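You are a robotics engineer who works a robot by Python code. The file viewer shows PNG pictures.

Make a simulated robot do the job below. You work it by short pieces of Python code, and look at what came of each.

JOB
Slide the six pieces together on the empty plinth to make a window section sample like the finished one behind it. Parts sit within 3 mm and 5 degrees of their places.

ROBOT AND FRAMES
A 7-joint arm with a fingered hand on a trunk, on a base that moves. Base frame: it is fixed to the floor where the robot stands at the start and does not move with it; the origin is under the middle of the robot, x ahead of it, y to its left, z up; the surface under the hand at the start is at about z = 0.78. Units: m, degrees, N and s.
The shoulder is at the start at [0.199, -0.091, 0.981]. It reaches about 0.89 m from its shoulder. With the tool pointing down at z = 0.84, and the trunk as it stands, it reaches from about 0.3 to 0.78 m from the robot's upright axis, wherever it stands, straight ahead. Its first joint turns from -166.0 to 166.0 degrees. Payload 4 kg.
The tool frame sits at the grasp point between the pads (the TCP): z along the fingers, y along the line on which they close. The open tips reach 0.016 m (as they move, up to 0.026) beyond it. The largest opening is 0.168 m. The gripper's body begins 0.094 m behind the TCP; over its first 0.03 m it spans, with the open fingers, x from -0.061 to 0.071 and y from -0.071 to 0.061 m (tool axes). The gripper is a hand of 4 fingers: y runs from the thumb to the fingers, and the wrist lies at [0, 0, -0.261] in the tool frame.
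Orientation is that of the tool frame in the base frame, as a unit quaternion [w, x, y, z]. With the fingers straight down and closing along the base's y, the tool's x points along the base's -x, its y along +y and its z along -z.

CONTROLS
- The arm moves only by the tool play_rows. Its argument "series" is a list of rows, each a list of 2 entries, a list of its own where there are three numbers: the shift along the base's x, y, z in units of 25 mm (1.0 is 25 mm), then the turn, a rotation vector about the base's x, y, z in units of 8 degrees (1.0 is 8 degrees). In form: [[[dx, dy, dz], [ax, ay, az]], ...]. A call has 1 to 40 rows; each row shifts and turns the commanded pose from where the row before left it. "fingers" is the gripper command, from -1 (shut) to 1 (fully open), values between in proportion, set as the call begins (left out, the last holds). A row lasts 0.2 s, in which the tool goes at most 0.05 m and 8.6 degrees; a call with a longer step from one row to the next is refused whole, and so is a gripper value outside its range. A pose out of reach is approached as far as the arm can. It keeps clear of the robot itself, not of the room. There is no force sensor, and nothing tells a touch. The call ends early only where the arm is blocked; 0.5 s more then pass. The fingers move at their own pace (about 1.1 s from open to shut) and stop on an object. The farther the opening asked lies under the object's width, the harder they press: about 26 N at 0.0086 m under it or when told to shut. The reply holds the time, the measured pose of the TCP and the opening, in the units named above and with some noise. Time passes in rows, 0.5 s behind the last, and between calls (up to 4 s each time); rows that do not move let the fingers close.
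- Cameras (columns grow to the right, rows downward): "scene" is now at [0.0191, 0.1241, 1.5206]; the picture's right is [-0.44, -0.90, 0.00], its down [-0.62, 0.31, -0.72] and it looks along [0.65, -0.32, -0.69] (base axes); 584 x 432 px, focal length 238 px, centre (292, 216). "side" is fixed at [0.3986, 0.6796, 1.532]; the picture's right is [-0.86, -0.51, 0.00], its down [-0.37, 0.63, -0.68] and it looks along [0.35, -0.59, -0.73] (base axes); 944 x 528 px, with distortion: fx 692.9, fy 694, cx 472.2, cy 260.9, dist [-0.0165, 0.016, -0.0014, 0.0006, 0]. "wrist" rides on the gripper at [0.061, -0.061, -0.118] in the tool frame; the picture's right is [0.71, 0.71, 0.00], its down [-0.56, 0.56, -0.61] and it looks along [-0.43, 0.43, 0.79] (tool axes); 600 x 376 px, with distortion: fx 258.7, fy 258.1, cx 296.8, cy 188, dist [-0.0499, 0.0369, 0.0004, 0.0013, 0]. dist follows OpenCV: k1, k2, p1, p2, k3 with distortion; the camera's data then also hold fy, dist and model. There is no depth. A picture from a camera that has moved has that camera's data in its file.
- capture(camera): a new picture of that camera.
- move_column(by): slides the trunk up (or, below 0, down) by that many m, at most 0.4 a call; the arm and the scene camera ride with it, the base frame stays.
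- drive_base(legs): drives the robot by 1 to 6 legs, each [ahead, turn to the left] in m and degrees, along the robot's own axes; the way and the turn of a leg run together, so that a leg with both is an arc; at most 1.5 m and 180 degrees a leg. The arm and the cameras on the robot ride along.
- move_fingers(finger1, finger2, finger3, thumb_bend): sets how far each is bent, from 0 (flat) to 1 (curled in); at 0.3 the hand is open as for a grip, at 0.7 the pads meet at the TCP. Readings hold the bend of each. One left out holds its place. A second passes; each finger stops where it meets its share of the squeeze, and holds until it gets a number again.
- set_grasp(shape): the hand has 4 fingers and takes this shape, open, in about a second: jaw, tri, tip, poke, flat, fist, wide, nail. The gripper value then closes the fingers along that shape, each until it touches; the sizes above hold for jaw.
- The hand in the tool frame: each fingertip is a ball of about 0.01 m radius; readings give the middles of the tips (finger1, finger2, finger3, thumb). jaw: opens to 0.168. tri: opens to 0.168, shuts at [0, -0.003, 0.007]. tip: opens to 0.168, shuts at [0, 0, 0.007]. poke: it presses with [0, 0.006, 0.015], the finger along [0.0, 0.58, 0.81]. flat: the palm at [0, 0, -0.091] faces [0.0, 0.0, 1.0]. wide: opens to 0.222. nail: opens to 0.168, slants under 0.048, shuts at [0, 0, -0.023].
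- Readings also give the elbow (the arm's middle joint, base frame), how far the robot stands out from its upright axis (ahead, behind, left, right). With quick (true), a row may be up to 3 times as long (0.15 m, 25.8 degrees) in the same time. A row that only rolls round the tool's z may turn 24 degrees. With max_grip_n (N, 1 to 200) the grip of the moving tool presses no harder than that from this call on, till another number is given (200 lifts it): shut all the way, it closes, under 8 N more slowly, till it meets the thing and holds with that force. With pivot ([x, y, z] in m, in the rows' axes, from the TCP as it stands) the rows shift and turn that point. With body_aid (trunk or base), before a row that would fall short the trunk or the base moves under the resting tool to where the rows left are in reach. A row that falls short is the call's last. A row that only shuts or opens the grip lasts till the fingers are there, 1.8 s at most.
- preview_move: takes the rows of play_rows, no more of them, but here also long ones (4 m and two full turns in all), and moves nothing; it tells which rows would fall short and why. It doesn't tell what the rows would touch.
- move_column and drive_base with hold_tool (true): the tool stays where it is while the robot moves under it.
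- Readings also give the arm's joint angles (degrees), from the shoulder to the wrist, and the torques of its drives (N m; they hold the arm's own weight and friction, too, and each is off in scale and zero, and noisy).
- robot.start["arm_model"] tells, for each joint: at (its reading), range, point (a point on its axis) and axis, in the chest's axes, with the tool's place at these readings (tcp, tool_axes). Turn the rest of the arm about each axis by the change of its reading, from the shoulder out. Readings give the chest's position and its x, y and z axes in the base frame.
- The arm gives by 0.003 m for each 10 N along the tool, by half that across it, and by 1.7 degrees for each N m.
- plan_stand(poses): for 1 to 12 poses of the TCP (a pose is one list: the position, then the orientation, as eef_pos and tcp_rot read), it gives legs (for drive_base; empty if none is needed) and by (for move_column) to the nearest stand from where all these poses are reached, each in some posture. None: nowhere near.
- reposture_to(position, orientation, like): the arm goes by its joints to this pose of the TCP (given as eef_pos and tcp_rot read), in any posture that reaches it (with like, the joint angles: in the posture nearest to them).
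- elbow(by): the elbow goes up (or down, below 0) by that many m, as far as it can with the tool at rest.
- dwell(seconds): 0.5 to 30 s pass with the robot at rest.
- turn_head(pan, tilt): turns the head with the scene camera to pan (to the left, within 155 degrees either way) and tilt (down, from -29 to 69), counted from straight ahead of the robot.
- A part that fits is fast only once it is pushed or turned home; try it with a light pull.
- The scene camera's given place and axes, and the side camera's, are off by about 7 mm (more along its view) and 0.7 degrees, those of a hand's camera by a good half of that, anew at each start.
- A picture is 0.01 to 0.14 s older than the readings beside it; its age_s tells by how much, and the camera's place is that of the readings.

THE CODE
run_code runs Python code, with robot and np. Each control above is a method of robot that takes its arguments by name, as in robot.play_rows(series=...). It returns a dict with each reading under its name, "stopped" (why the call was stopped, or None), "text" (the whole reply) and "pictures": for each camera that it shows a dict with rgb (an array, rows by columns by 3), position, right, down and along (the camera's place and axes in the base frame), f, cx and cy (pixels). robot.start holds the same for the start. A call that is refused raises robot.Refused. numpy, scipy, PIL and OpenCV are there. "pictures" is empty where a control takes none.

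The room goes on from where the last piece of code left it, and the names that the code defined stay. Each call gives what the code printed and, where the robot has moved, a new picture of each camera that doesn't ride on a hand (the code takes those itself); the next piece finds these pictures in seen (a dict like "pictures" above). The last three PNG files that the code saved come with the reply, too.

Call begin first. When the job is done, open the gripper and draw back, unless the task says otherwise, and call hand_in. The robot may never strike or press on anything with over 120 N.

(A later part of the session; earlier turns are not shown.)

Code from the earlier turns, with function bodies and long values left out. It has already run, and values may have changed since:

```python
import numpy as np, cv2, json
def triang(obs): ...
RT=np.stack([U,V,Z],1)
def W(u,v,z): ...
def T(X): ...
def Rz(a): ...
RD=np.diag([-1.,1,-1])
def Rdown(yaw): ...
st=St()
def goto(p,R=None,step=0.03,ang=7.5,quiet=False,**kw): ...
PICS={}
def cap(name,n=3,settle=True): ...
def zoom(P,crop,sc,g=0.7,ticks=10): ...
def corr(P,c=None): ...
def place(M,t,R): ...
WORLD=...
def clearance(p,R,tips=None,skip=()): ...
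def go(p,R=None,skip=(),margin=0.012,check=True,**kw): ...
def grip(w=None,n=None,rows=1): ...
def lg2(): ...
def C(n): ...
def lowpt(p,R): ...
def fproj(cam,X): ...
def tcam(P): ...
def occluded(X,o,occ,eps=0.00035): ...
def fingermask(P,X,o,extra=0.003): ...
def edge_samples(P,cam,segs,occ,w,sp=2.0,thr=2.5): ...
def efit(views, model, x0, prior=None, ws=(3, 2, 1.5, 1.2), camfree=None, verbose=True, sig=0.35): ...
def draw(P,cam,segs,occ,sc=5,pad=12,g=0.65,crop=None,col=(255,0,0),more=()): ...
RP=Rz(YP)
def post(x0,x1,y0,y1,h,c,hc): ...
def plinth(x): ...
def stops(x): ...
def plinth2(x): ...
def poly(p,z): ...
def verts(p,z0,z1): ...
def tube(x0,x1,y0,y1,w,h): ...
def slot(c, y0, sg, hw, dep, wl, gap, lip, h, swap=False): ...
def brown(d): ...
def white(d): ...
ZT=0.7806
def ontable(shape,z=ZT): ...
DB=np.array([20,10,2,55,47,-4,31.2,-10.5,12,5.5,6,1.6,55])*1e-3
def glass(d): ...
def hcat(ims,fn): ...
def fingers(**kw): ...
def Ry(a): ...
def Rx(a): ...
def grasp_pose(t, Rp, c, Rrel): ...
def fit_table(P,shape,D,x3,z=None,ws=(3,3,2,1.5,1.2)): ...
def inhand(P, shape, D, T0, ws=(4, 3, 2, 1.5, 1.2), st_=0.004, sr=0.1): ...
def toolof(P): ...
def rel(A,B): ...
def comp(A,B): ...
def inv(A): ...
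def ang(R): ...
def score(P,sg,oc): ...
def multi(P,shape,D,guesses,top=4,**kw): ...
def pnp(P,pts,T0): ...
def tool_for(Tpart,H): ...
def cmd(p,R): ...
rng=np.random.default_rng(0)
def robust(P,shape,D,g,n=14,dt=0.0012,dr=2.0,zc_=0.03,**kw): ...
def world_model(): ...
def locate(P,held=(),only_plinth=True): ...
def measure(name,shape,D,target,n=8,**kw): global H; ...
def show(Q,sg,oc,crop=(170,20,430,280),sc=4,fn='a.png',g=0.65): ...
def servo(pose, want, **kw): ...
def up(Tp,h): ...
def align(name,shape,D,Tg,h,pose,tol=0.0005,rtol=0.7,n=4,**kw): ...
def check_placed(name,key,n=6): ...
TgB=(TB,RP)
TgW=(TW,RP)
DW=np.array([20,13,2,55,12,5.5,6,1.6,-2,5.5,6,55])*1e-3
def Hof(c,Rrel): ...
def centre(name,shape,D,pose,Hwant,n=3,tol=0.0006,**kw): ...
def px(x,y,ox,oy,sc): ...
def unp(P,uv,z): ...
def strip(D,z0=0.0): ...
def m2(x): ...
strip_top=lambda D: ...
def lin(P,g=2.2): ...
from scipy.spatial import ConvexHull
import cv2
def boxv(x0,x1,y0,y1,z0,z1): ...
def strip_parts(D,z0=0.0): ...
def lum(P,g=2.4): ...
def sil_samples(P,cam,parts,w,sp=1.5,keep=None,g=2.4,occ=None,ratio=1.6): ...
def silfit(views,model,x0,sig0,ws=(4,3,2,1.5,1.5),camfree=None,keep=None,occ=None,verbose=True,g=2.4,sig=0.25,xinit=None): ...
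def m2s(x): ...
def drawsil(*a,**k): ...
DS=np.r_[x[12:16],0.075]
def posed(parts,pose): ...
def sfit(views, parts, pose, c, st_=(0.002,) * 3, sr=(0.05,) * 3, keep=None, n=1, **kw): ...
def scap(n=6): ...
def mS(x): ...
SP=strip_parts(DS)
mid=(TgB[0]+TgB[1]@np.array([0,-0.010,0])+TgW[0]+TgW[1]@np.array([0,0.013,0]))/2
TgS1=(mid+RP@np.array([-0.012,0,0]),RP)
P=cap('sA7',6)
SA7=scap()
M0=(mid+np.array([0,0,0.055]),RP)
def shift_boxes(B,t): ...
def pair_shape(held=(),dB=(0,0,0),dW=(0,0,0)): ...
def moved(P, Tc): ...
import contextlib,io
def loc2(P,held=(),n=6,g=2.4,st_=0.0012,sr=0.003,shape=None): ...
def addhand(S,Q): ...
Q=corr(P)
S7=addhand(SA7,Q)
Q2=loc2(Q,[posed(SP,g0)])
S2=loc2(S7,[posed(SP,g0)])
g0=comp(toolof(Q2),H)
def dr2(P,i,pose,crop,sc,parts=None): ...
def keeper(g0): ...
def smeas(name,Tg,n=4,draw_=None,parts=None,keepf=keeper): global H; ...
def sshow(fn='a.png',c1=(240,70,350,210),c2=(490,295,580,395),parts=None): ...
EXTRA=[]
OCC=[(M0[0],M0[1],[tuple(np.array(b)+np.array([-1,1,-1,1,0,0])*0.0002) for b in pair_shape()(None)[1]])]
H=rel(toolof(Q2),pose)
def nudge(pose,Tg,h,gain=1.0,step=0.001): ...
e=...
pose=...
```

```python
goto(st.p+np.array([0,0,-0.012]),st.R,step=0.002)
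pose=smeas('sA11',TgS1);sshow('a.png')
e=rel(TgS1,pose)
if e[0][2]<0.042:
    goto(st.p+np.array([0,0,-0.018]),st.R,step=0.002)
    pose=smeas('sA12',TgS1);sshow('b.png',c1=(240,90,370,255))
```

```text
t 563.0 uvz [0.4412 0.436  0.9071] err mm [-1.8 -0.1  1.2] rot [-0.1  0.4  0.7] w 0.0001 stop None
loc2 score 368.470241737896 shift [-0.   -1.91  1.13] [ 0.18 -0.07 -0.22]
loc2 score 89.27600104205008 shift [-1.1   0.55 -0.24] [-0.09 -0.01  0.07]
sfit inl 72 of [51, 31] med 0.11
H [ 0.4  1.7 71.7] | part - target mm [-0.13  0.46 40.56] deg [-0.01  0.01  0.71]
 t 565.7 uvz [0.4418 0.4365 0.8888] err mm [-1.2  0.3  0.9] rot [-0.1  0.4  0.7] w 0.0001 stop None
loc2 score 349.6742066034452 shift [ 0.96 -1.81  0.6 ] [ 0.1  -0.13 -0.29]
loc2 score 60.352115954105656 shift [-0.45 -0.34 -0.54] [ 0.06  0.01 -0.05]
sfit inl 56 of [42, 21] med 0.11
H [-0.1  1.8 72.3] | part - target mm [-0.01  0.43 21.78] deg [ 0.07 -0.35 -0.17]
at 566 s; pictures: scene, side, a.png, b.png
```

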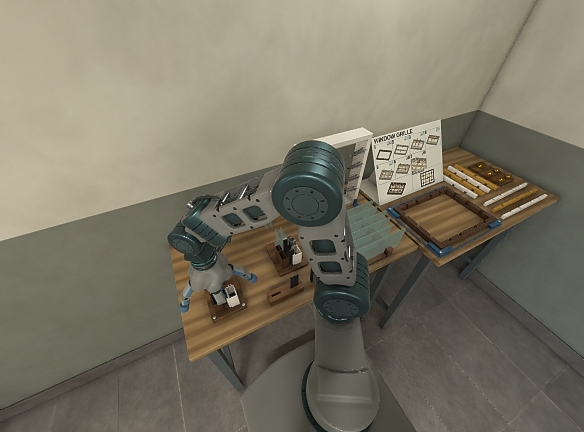

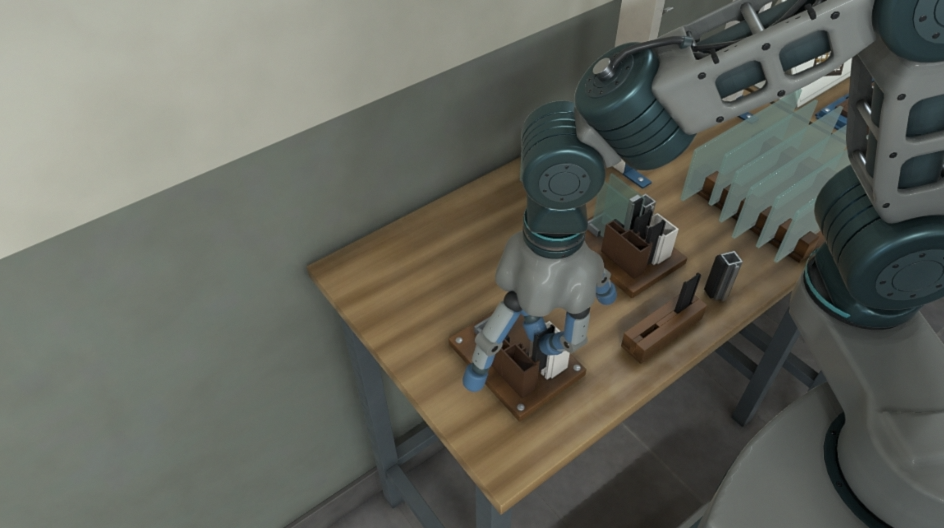

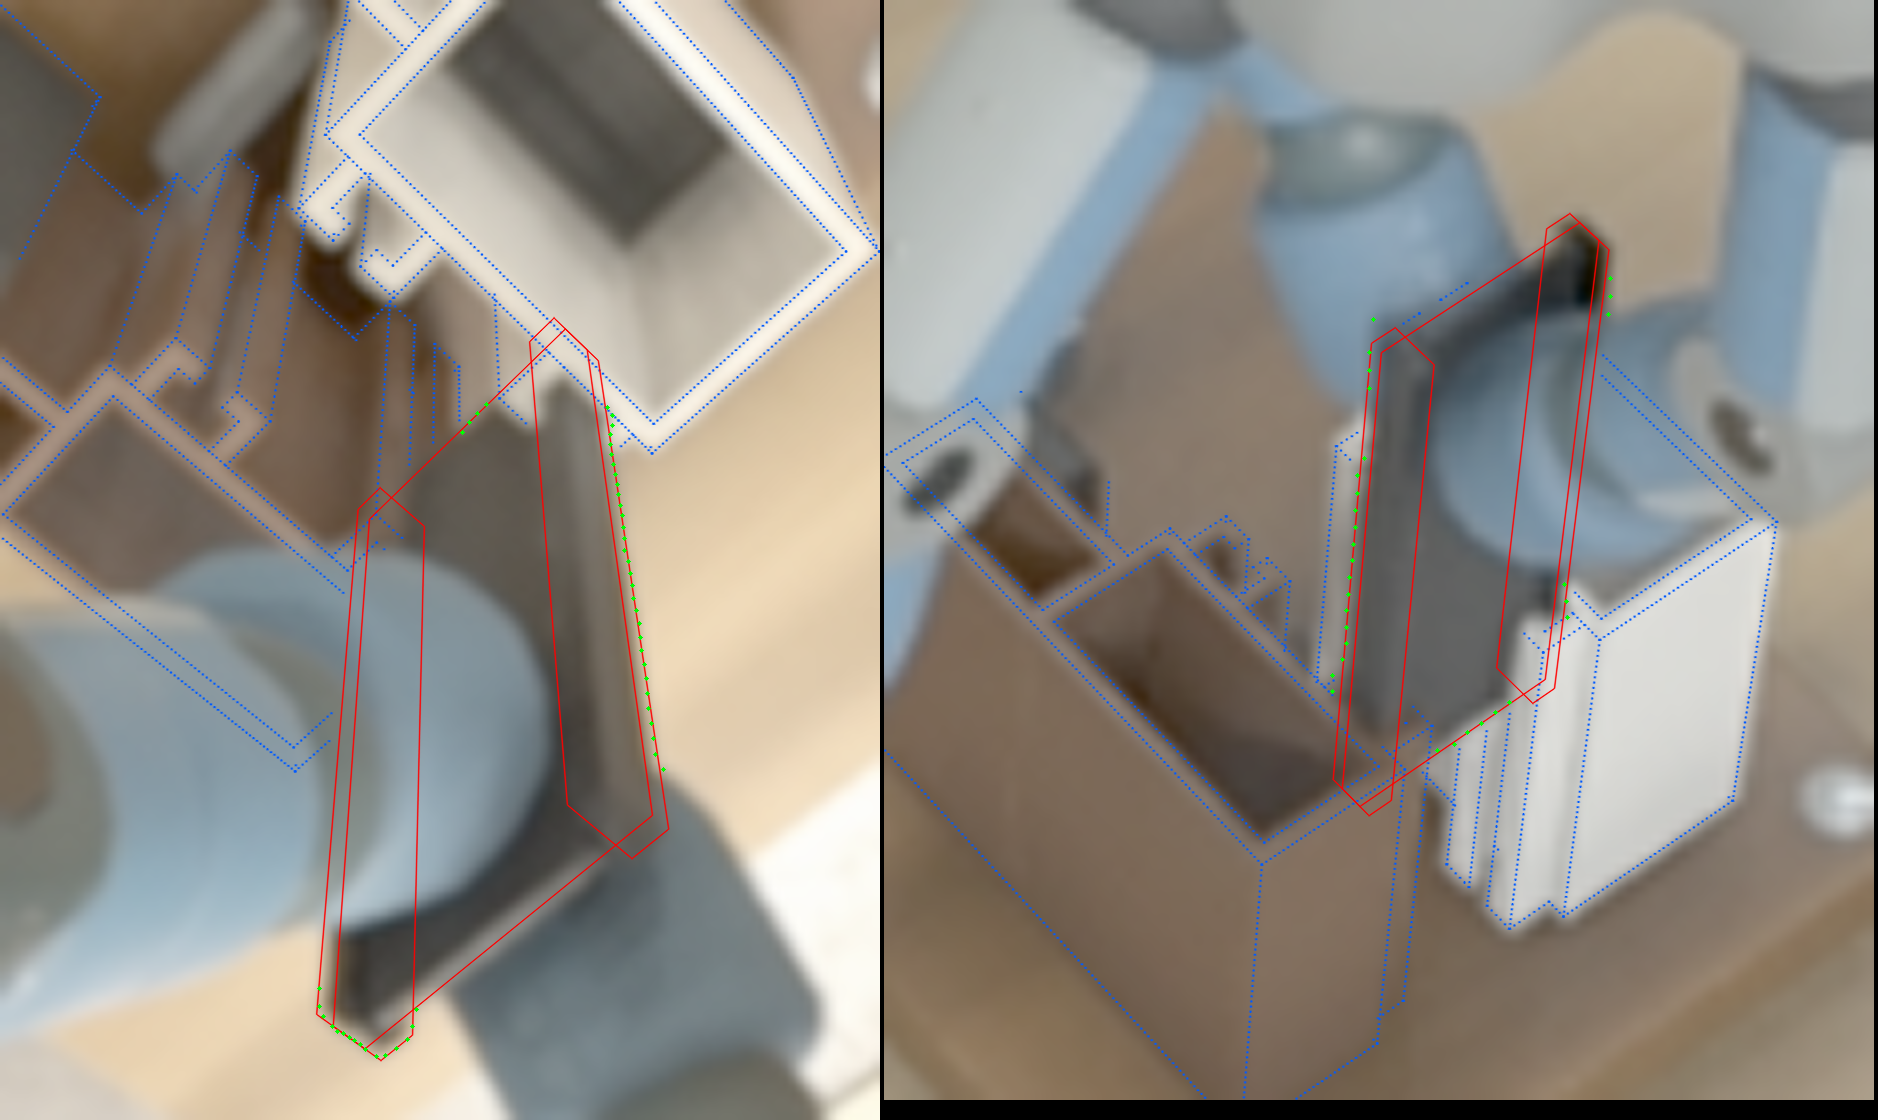

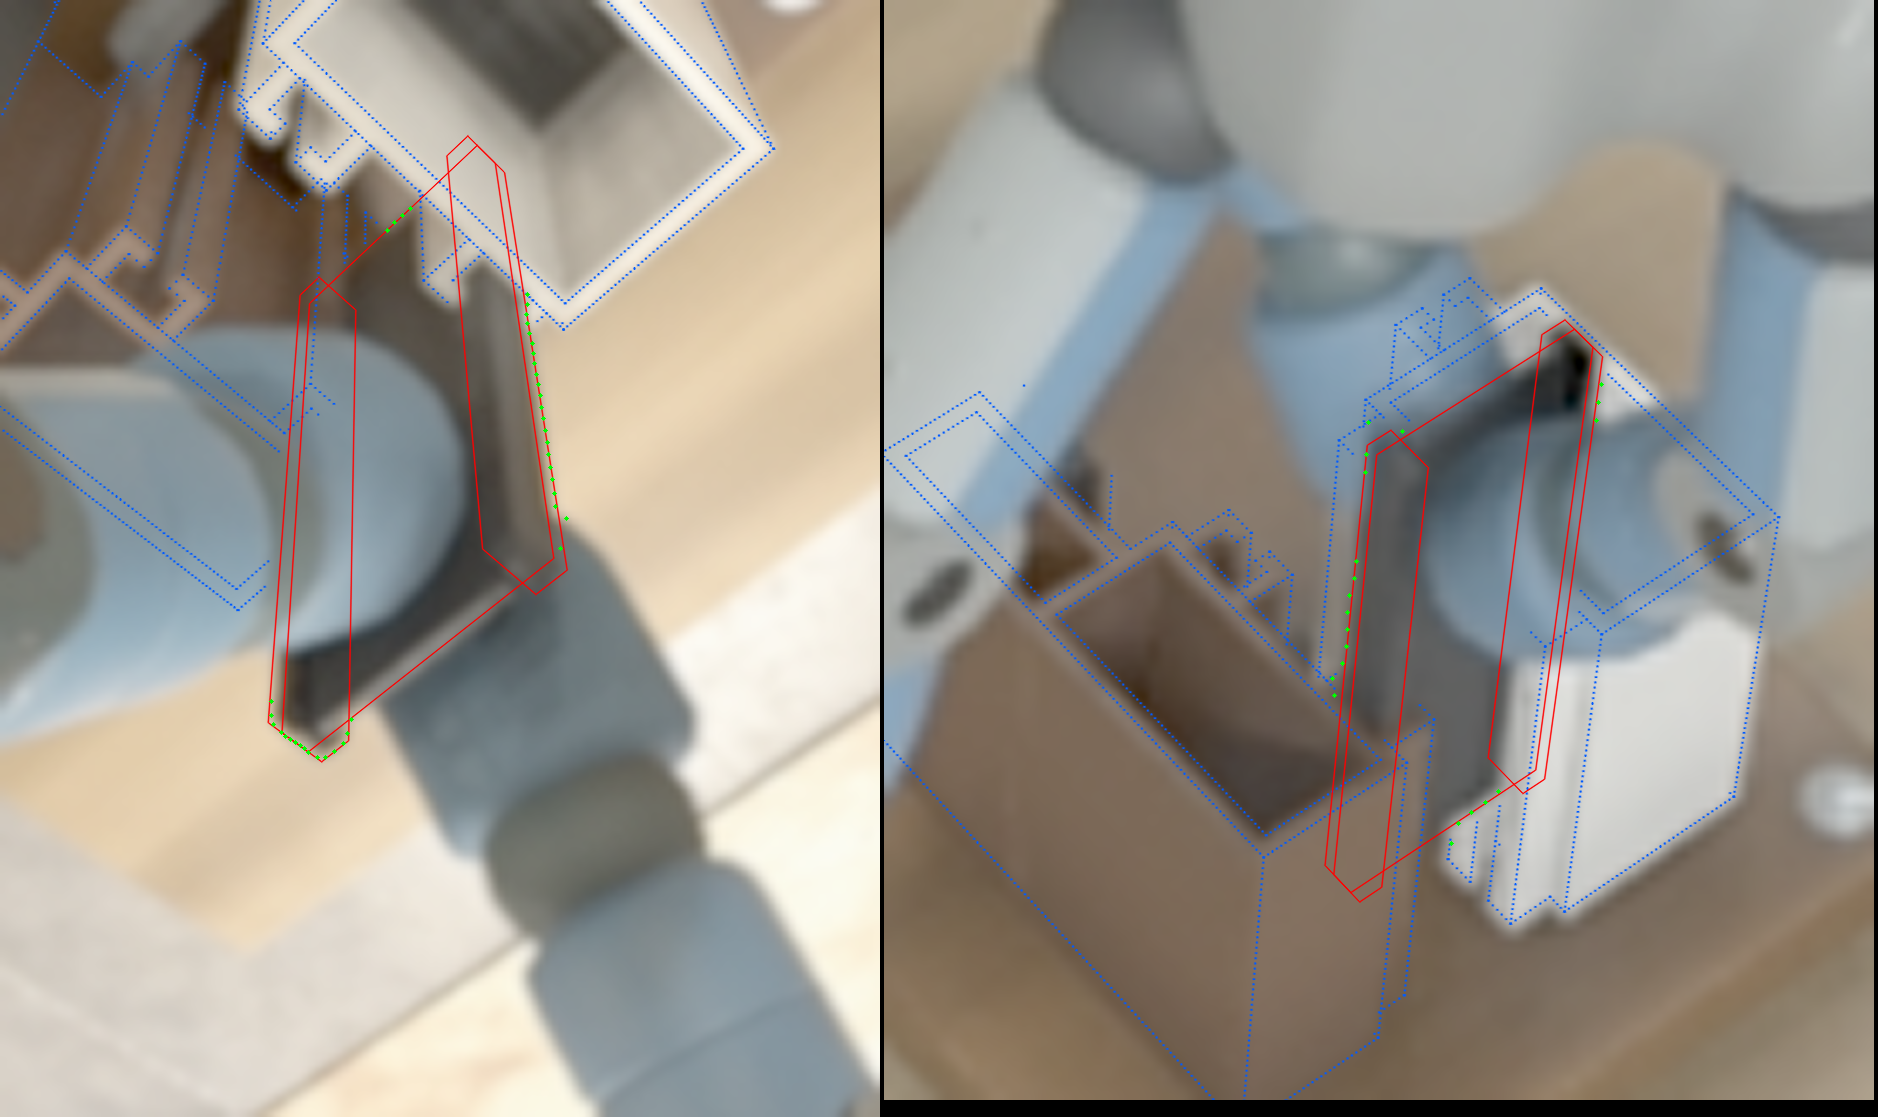

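```python
goto(st.p+np.array([0,0,-0.017]),st.R,step=0.002)
Pa=cap('sA13',3)
grip(0.016,12,rows=3)
grip(0.034,12,rows=2)
P=cap('sA14',5);Q=corr(P)
Q2=loc2(Q,[posed(SP,TgS1)])
for h in (0,0.005):
    pose=sfit([Q2],SP,up(TgS1,h),(0,0,0.06),st_=(0.0003,0.0003,0.003),sr=(0.005,0.005,0.01),n=3,occ=OCC)
    e=rel(TgS1,pose);print(np.round(e[0]*1000,2),ang(e[1]))
hcat([zoom(Pa,(240,90,370,255),6.5,g=0.5),dr2(Q2,0,pose,(240,90,370,255),6.5)],'a.png')
```

```text
t 568.4 uvz [0.4416 0.4365 0.871 ] err mm [-1.4  0.3  0.1] rot [-0.1  0.4  0.7] w 0.0001 stop None
grip 0.0184 [0.05, 0.66, 0.05, 0.66] [0.0002, 0.0185, 0.0065] [0.0003, -0.0175, 0.0059]
grip 0.0342 [0.05, 0.62, 0.05, 0.62] [0.0007, 0.0256, 0.0063] [-0.0001, -0.0259, 0.0063]
loc2 score 318.0328219138985 shift [ 0.09 -1.13 -0.44] [ 0.06 -0.05 -0.13]
sfit inl 59 of [65] med 0.08
[ 1.07 -0.47  1.04] [-0.2  -0.95  0.01]
sfit inl 59 of [65] med 0.07
[ 1.06 -0.51  1.04] [-0.22 -0.95  0.  ]
at 572 s; pictures: scene, side, a.png
```

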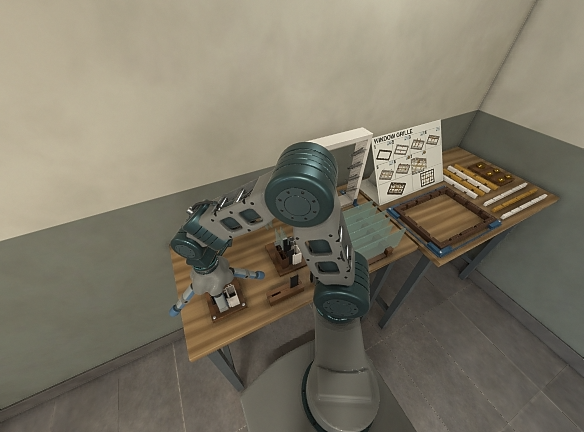

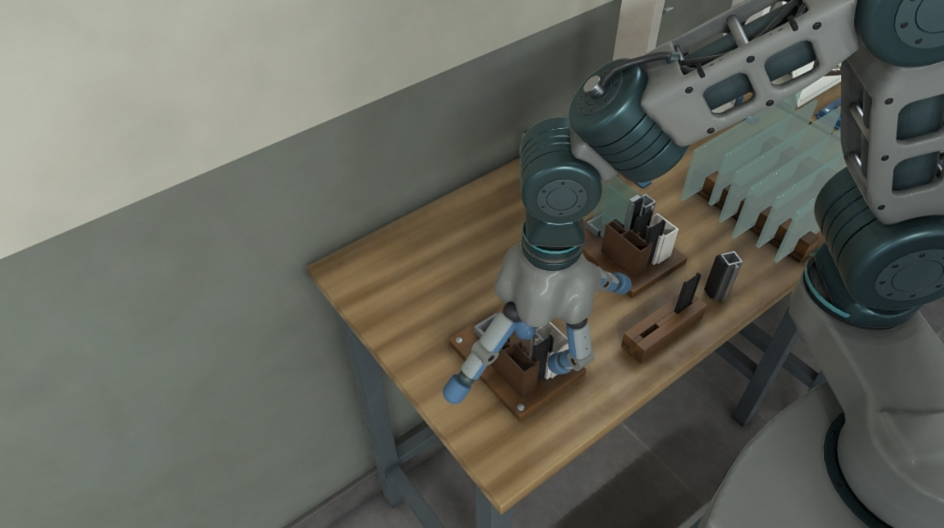

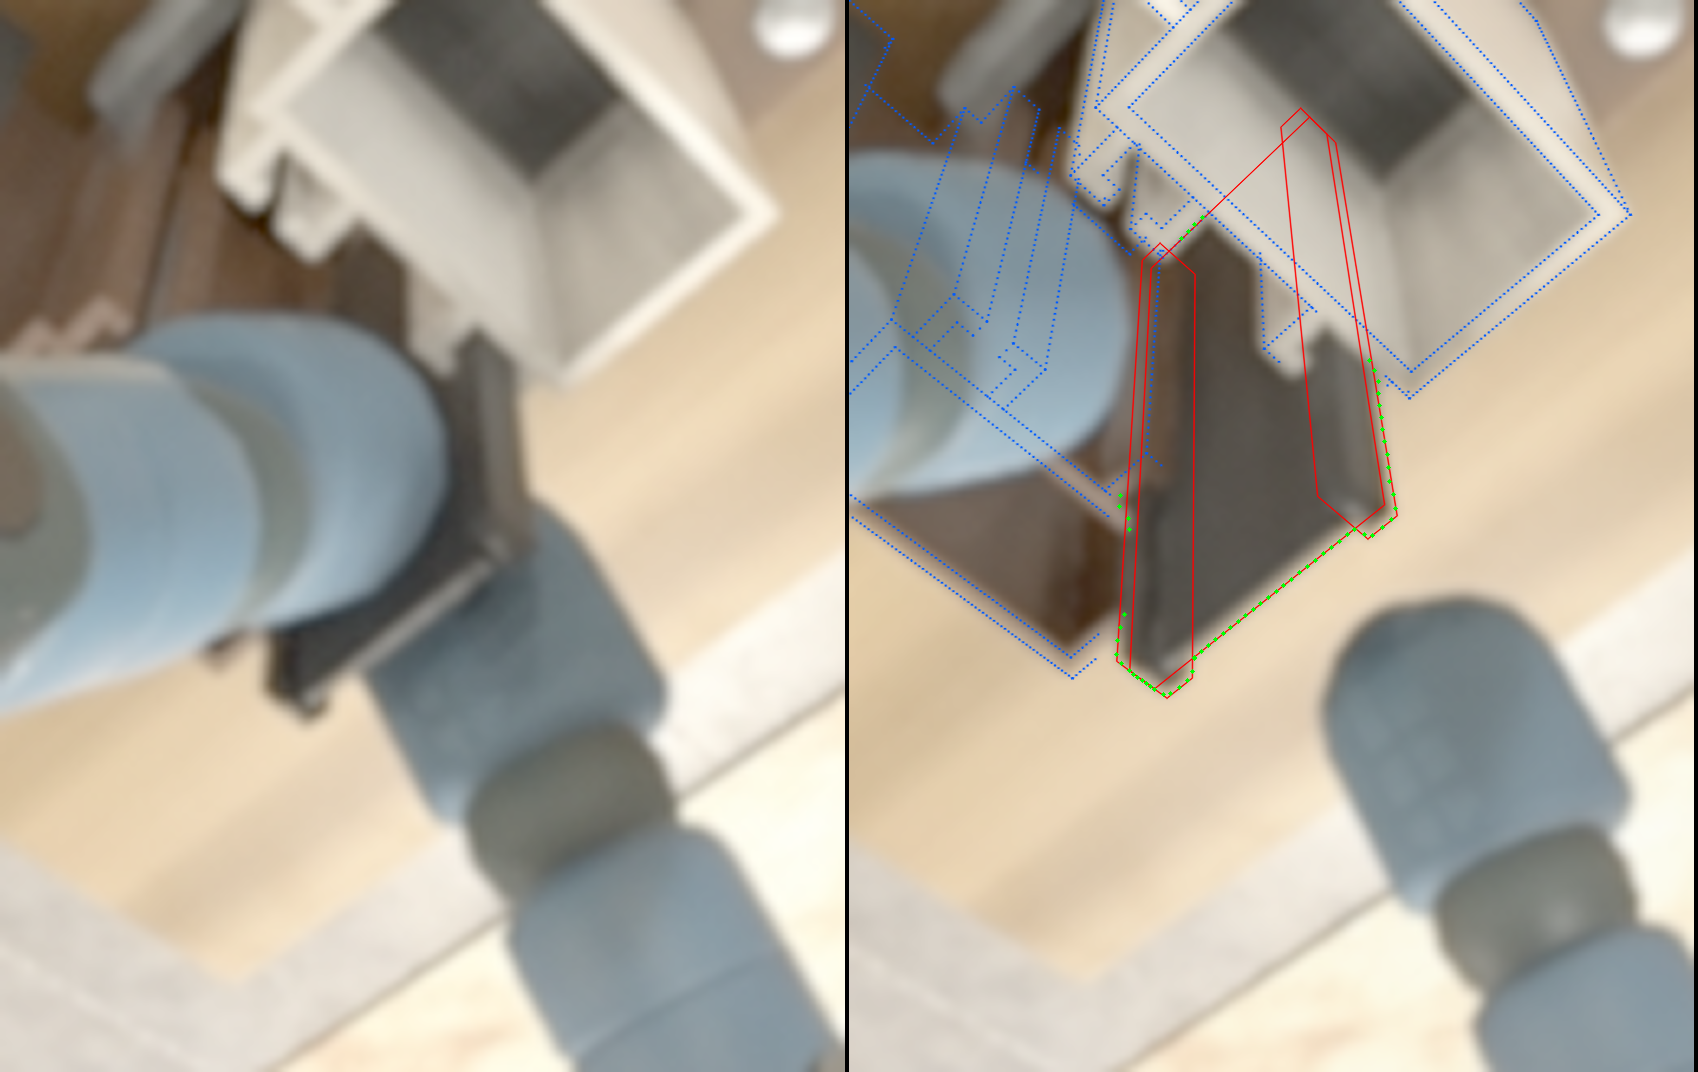

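```python
DS[4]=0.0798;SP=strip_parts(DS)
goto(st.p+np.array([0,0,0.03]),st.R,step=0.006)
WORLD['s1']=(TgS1[0][0],TgS1[0][1],0.003,0.0135,0,0.875)
go(W(0.43,0.40,0.945),Rdown(90),step=0.012,margin=0.008)
P=cap('sA15',5);S=scap(5);Q=corr(P);S=addhand(S,Q)
Q2=loc2(Q,[posed(SP,TgS1)]);S2=loc2(S,[posed(SP,TgS1)])
pose=sfit([Q2,S2],SP,TgS1,(0,0,0.06),st_=(0.001,0.001,0.003),sr=(0.01,0.01,0.02),n=3,occ=OCC,camfree=0.00015)
e=rel(TgS1,pose);print(np.round(e[0]*1000,2),ang(e[1]))
smeas.last=(Q2,S2,pose);sshow(c1=(170,70,310,210))
for w in (0.002,0.0003):
    grip(w,12,rows=5);robot.dwell(seconds=2);r=robot.dwell(seconds=0.5);print(w,r['fingertips'],r['grip_width'])
grip(0.036,12,rows=3)
```

```text
t 573.7 uvz [0.4428 0.4349 0.9026] err mm [-0.3 -1.2  1.7] rot [0.1 0.4 0.7] w 0.0343 stop None
 t 575.1 uvz [0.4295 0.4009 0.9455] err mm [-0.5  0.9  0.5] rot [0.2 0.3 0.6] w 0.0343 stop None
loc2 score 222.3248346048947 shift [ 1.07 -0.35  0.73] [ 0.21  0.06 -0.06]
loc2 score 122.28322524603254 shift [-2.4   2.03  3.47] [-0.04  0.03  0.07]
sfit inl 33 of [1, 36] med 0.11
[-0.56  0.18  1.35] [ 0.07 -0.02 -0.59]
grip 0.0001 [0.21, 0.71, 0.21, 0.7] [0.0007, 0.0087, 0.0072] [0.0001, -0.0058, 0.0057]
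0.002 [[0.0973, -0.0003, 0.0048], [0.0007, 0.0087, 0.0072], [-0.0972, 0.0003, 0.0052], [0.0001, -0.0058, 0.0057]] 0.0001
grip 0.0001 [0.27, 0.71, 0.27, 0.7] [0.0007, 0.0087, 0.0072] [0.0001, -0.0058, 0.0057]
0.0003 [[0.0973, -0.0003, 0.0048], [0.0007, 0.0087, 0.0072], [-0.0972, 0.0003, 0.0052], [0.0001, -0.0058, 0.0057]] 0.0001
grip 0.0365 [0.04, 0.61, 0.05, 0.61] [-0.0002, 0.028, 0.0058] [-0.0003, -0.0264, 0.0069]
at 591 s; pictures: scene, side, a.png
```

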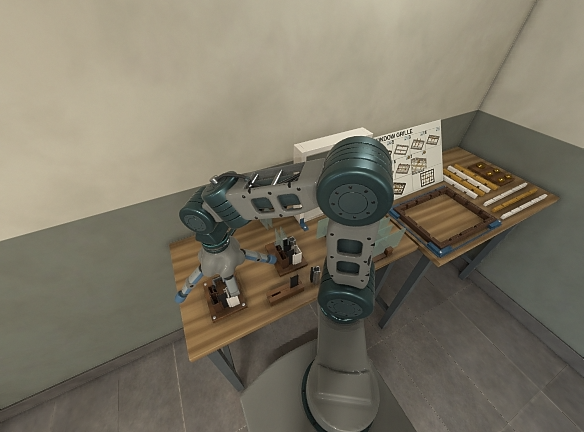

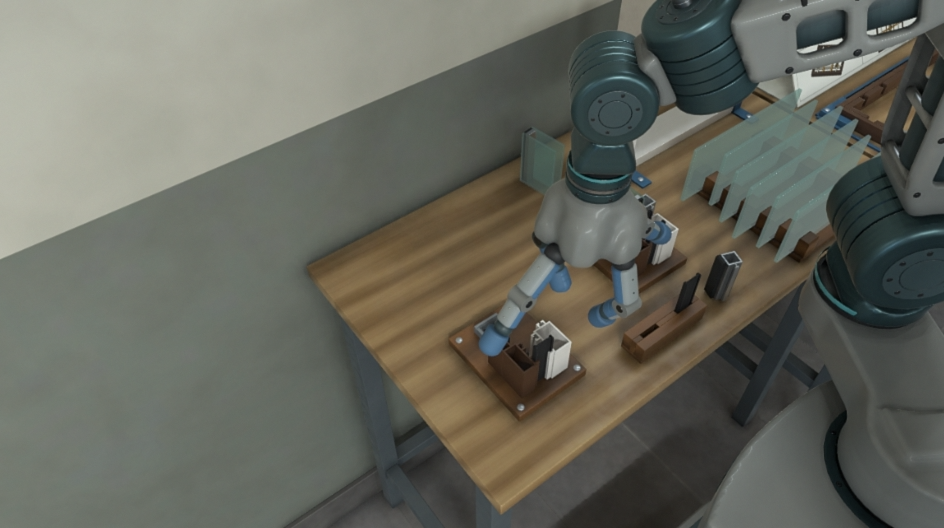

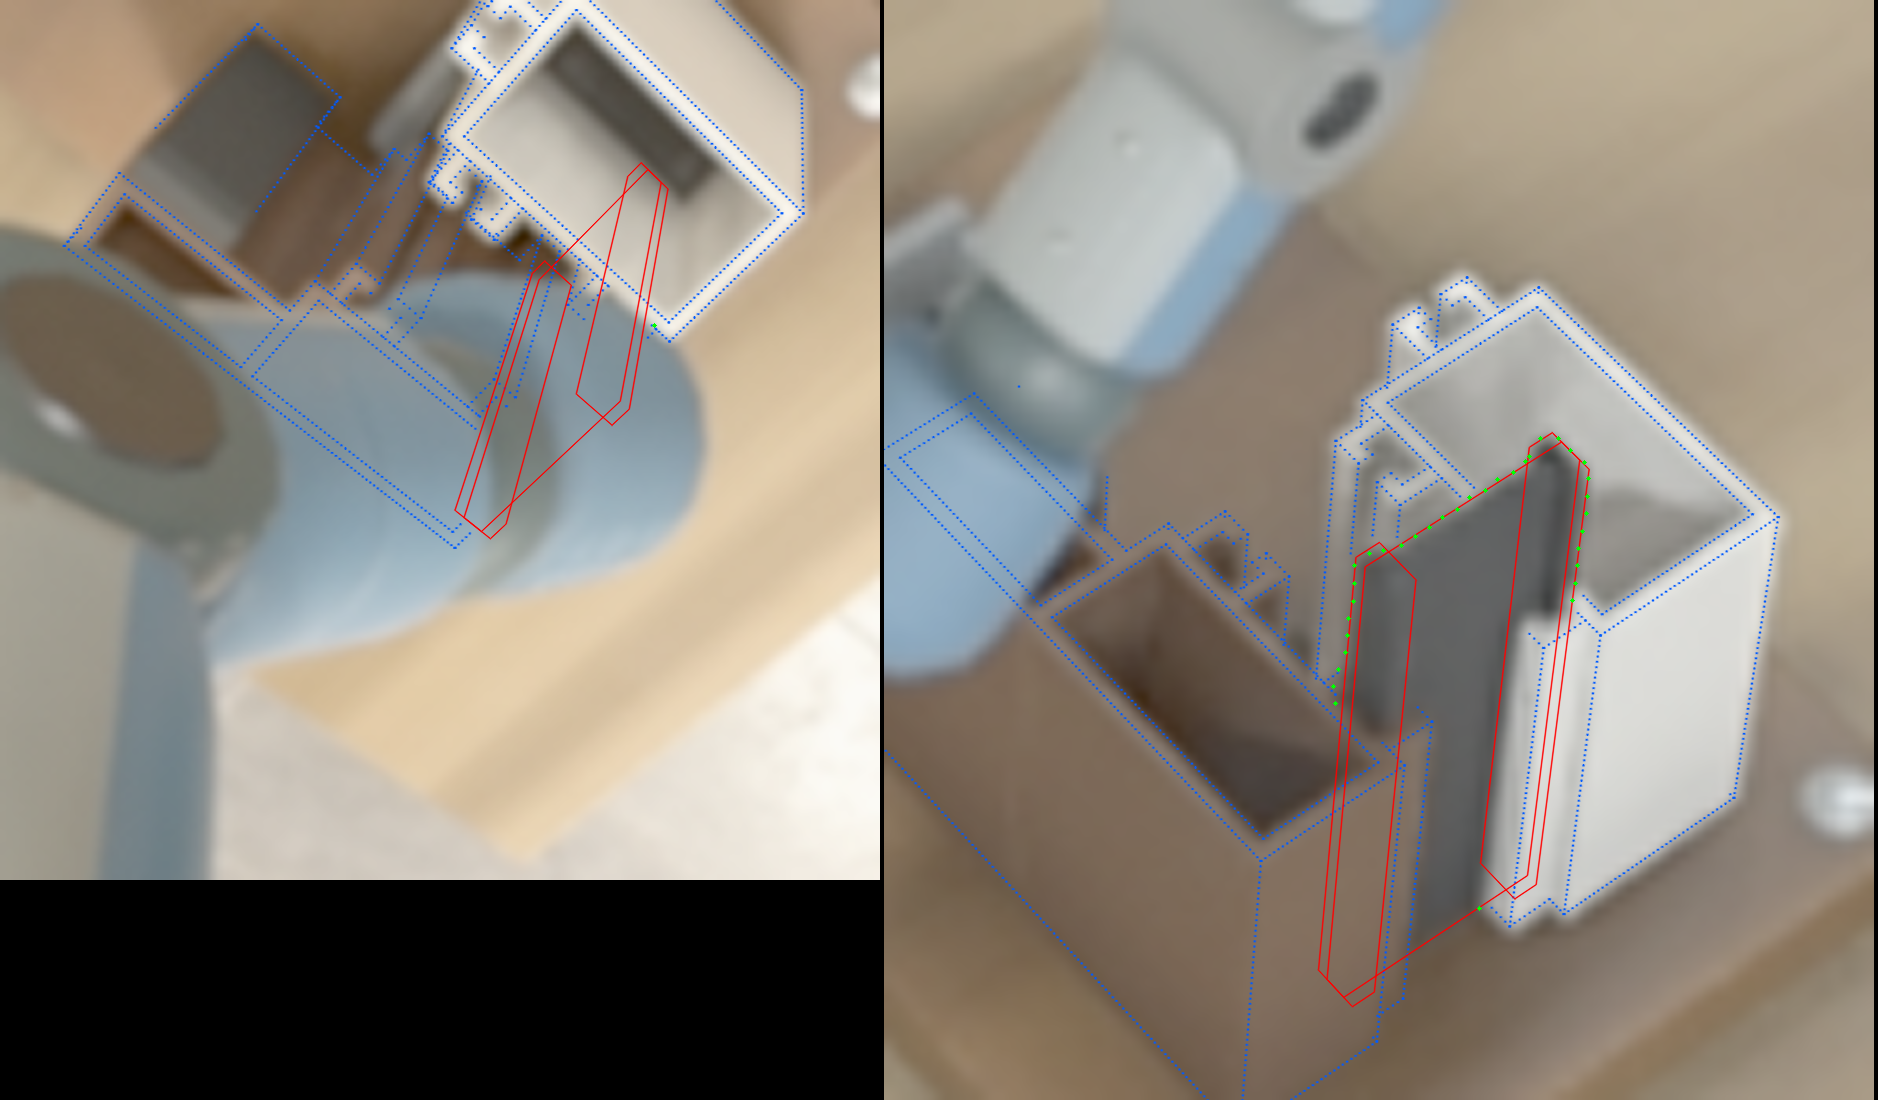

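```python
grip(0.074,12,rows=2)
go(W(0.415,0.17,0.945),Rdown(90),step=0.015)
P=cap('b_v1',5)
print(st.r['joint angles'])
go(W(0.41,0.13,0.935),Rdown(20),step=0.012,ang=6)
P=cap('b_v2',5)
go(W(0.41,0.13,0.935),Rdown(-60),step=0.012,ang=6)
P=cap('b_v3',5)
print(st.r['joint angles'])
hcat([zoom(PICS['b_v1'],(290,0,450,160),4,g=0.6),zoom(PICS['b_v2'],(220,40,380,200),4,g=0.6),zoom(PICS['b_v3'],(220,40,380,200),4,g=0.6)],'a.png')
```

```text
grip 0.0741 [0.05, 0.52, 0.05, 0.52] [-0.001, 0.0461, 0.0069] [-0.0004, -0.0455, 0.0071]
 t 595.5 uvz [0.415  0.1701 0.9456] err mm [0.  0.1 0.6] rot [0.  0.4 0.6] w 0.0741 stop None
[59.8, -71.5, -12.9, 134.0, -0.1, 59.4, -169.4]
 t 598.9 uvz [0.4086 0.1301 0.9361] err mm [-1.4  0.1  1.1] rot [0.5 0.3 0.6] w 0.0741 stop None
 t 602.7 uvz [0.4086 0.1302 0.9353] err mm [-1.4  0.2  0.3] rot [ 0.2 -0.2  0.6] w 0.0741 stop None
[57.0, -58.0, -16.4, 139.3, -0.2, 57.0, -30.1]
at 603 s; pictures: scene, side, a.png
```

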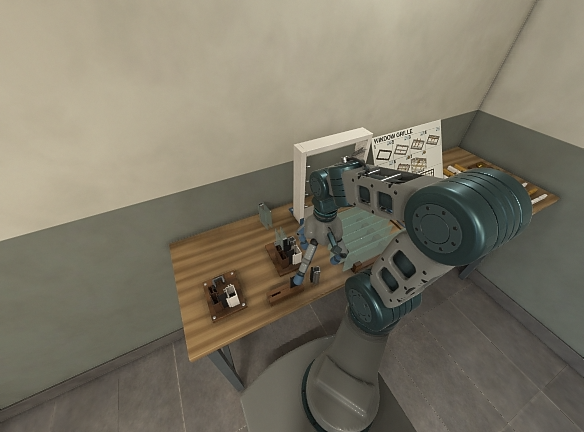

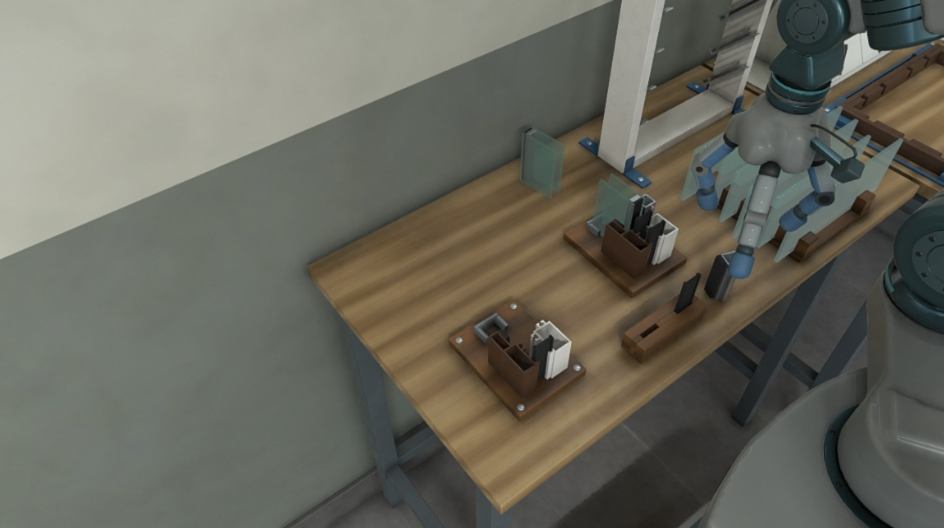

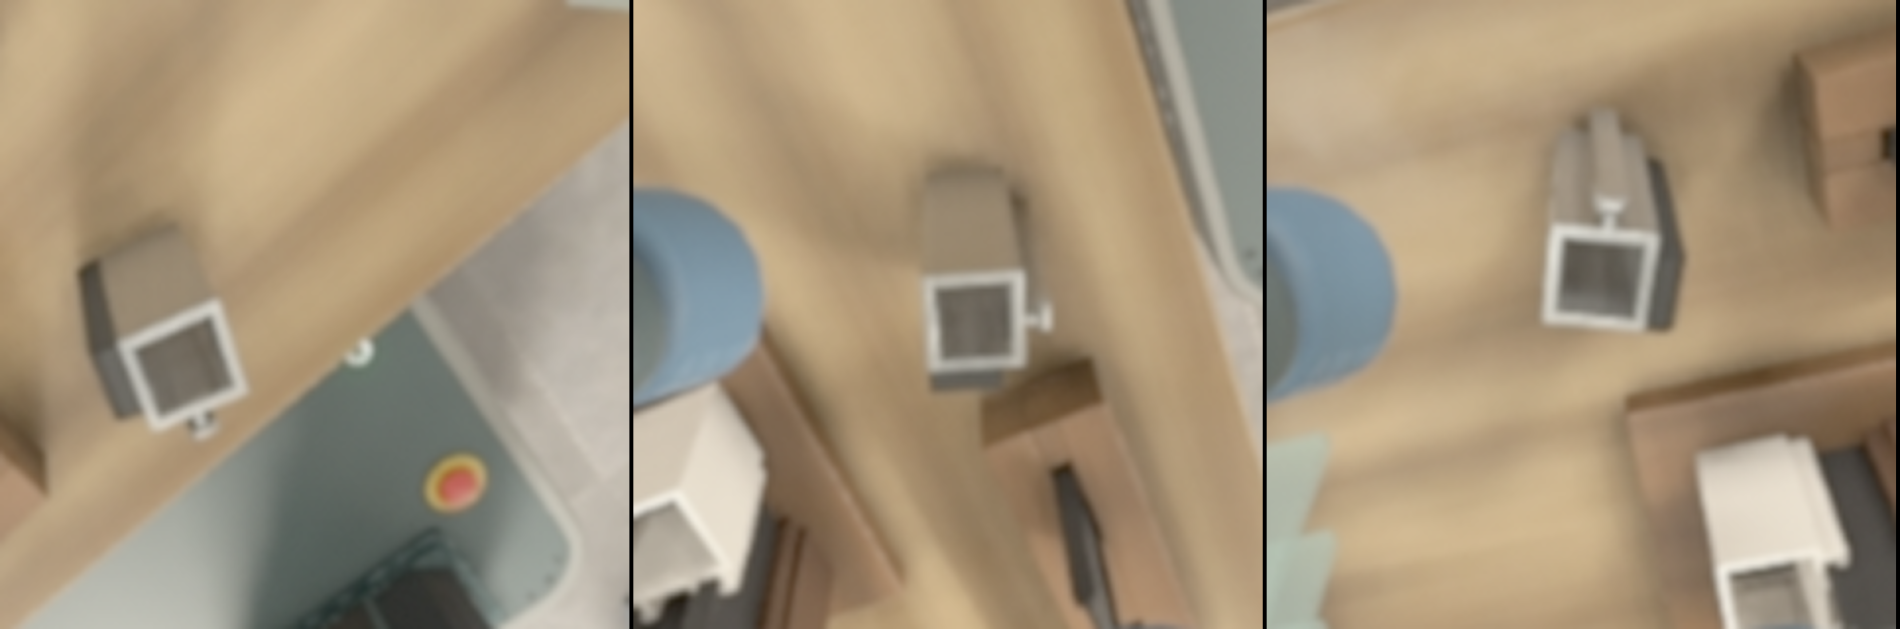

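```python
B1,B2,B3=C('b_v1'),C('b_v2'),C('b_v3')
k=3.934
cs={'A':[(120,343),(297,372),(383,331)],'B':[(221,300),(289,275),(275,324)],'C':[(247,391),(392,268),(282,225)],'D':[(155,432),(395,367),(393,231)]}
XX={}
for n_,c in cs.items():
    X=triang([(B1,px(*c[0],290,0,k)),(B2,px(*c[1],220,40,k)),(B3,px(*c[2],220,40,k))])
    X=X[0] if isinstance(X,tuple) else X
    XX[n_]=T(X);print(n_,XX[n_])
cen=np.mean(list(XX.values()),0);ex=XX['A']+XX['B']-XX['C']-XX['D'];ey=XX['A']+XX['D']-XX['B']-XX['C']
yawB=np.degrees(np.arctan2(ex[1],ex[0]));print(cen,yawB,np.degrees(np.arctan2(ey[1],ey[0])),np.linalg.norm(ex)/2,np.linalg.norm(ey)/2)
def bead(D):
    a,b,w,h,ts,ls,th,hd,yc,gx0,gx1,gt,hg=D
    outer=[(a,-b),(a,b),(-a,b),(-a,yc+ts),(-a-ls,yc+ts),(-a-ls,yc+th),(-a-ls-hd,yc+th),(-a-ls-hd,yc-th),(-a-ls,yc-th),(-a-ls,yc-ts),(-a,yc-ts),(-a,-b)]
    inner=[(a-w,-b+w),(a-w,b-w),(-a+w,b-w),(-a+w,-b+w)]
    gk=[(gx0,b),(gx1,b),(gx1,b+gt),(gx0,b+gt)]
    E=list(poly(outer,h))+list(poly(outer,0))+list(verts([outer[i] for i in (0,1,2,5,6,7,8,11)],0,h))+list(poly(inner,h))
    E+=list(poly(gk,hg))[1:]+list(poly(gk,0))[1:]+list(verts(gk[2:],0,hg))
    B=[(-a,a,-b,-b+w,0,h),(-a,a,b-w,b,0,h),(-a,-a+w,-b,b,0,h),(a-w,a,-b,b,0,h),(-a-ls,-a,yc-ts,yc+ts,0,h),(-a-ls-hd,-a-ls,yc-th,yc+th,0,h),(gx0,gx1,b,b+gt,0,hg)]
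    return np.array(E),B
hB=cen[2]-ZT
DD=np.array([0.010,0.010,0.002,hB,0.0012,0.0026,0.0028,0.0028,0,-0.005,0.010,0.005,hB])
x0=np.r_[cen[:2],np.radians(yawB),DD]
LB=[lin(P_,2.4) for P_ in (B1,B2,B3)]
x=efit(LB,ontable(bead),x0,(x0,np.r_[0.003,0.003,0.05,0.001,0.001,0.0005,0.004,0.0005,0.001,0.001,0.001,0.001,0.003,0.003,0.002,0.005]),ws=(2,1.5,1.2,1.2,1.2),camfree=(0.0007,0.002))
print(x[:2],np.degrees(x[2]),np.round(x[3:]*1000,2))
sg,oc=ontable(bead)(x)
hcat([draw(B1,efit.cams[0],sg,oc,9,crop=(300,50,370,120),g=0.6),draw(B2,efit.cams[1],sg,oc,9,crop=(275,75,345,145),g=0.6),draw(B3,efit.cams[2],sg,oc,9,crop=(270,60,340,130),g=0.6)],'a.png')
```

```text
A [0.4182 0.1426 0.8529]
B [0.4107 0.122  0.8539]
C [0.3916 0.1293 0.8526]
D [0.3985 0.1495 0.8528]
[0.4048 0.1358 0.853 ] -20.177731824984285 70.57221532636106 0.020665465360719087 0.021677138090591817
efit n [135, 121, 186] med|r| px 0.10
[0.4049 0.1359] -20.328042572022355 [10.16 10.46  2.   72.32  1.2   2.92  2.88  2.75  0.78 -6.29 11.    6.7  70.82]
at 603 s; pictures: a.png
```

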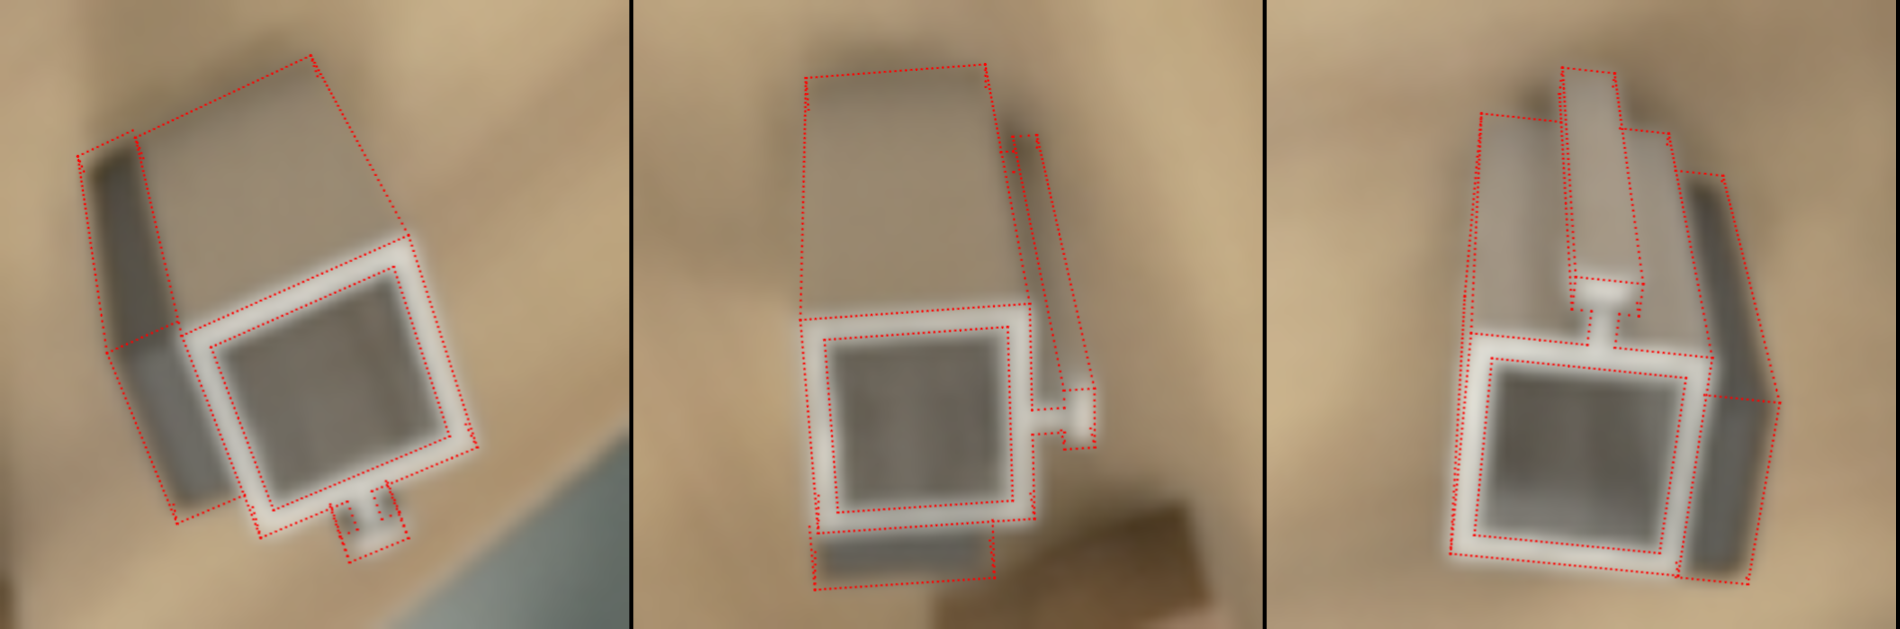

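```python
DD=x[3:].copy();poseD=(np.array([x[0],x[1],ZT]),Rz(np.degrees(x[2])))
WORLD['bead']=(0.4045,0.138,0.0165,0.016,-20.3,0.8535)
go(W(0.41,0.19,0.945),Rdown(20),step=0.012,ang=7)
RrelB=Rx(-9)@Rz(90)@RD
HsB=Hof(np.array([0.0025,0,DS[4]-0.0085])-0.0065*RrelB[:,2],RrelB)
poseB=(np.array([0.4055,0.2177,0.8657-DS[4]]),Rz(-0.2))
p,R=cmd(*tool_for(poseB,HsB))
go(p+np.array([0,0,0.08]),R,step=0.012,ang=7)
grip(0.036,12,rows=2)
print(st.r['joint angles'])
print(clearance(p,R,skip=('stripB',)))
tips_shut=[[0.097,0,0.005],[0,0.009,0.006],[-0.097,0,0.005],[0,-0.007,0.006]]
print(clearance(p,R,tips=np.array(tips_shut),skip=('stripB',)))
go(p+np.array([0,0,0.025]),R,step=0.008,skip=('stripB',),margin=0.008)
P=cap('sB1',5);Q=corr(P);tp=toolof(Q)
SPt=strip_parts(DS,0.01)
pose=sfit(Q,SPt,poseB,(0,0,0.075),st_=(0.0015,0.0015,0.0008),sr=(0.01,0.01,0.01),keep=lambda X:X[2]>0.815,n=3)
print(pose[0],ang(pose[1]))
hcat([drawsil(Q,sfit.cams[0],posed(SPt,pose),sfit.S[0],crop=(230,80,350,230),sc=7)],'a.png')
```

```text
t 606.0 uvz [0.4094 0.19   0.9458] err mm [-0.6  0.   0.8] rot [0.1 0.1 0.7] w 0.0741 stop None
 t 608.4 uvz [0.4063 0.2196 0.9445] err mm [-1.3  1.8  1.5] rot [-0.1  0.4  0.5] w 0.0741 stop None
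grip 0.0369 [0.05, 0.61, 0.05, 0.61] [0.0003, 0.0282, 0.0058] [-0.0002, -0.027, 0.0072]
[48.0, -83.5, -13.8, 136.2, 15.5, 62.5, -158.3]
{'table': np.float64(0.06260648842472778), 'wall': np.float64(0.31936997390234534), 'frame': np.float64(0.20356707197985663), 'rack': np.float64(0.04139823618319638), 'plinth': np.float64(0.04466932026549755), 'bead': np.float64(0.03521564083552561), 'glass': np.float64(0.21333036512577117), 'sample': np.float64(-0.003692663556348532), 'asm': np.float64(0.09272104756874583), 'asm2': np.float64(0.046253323641242364), 'holder': np.float64(0.0385968740474385), 's1': np.float64(0.07366901358333175)}
{'table': np.float64(0.05023815355200363), 'wall': np.float64(0.31936997390234534), 'frame': np.float64(0.20356707197985663), 'rack': np.float64(0.06474734364350533), 'plinth': np.float64(0.06072945758496236), 'bead': np.float64(0.00842781026753887), 'glass': np.float64(0.22637769415713224), 'sample': np.float64(0.00427192762665388), 'asm': np.float64(0.12158698437117317), 'asm2': np.float64(0.07385179636841063), 'holder': np.float64(0.0242393110471386), 's1': np.float64(0.10197589026239971)}
 t 612.3 uvz [0.4062 0.2179 0.8878] err mm [-1.4  0.1 -0.2] rot [-0.2  0.4  0.4] w 0.0359 stop None
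sfit inl 57 of [57] med 0.03
[0.4066 0.2173 0.7863] [-0.1   0.01 -0.3 ]
at 613 s; pictures: scene, side, a.png
```

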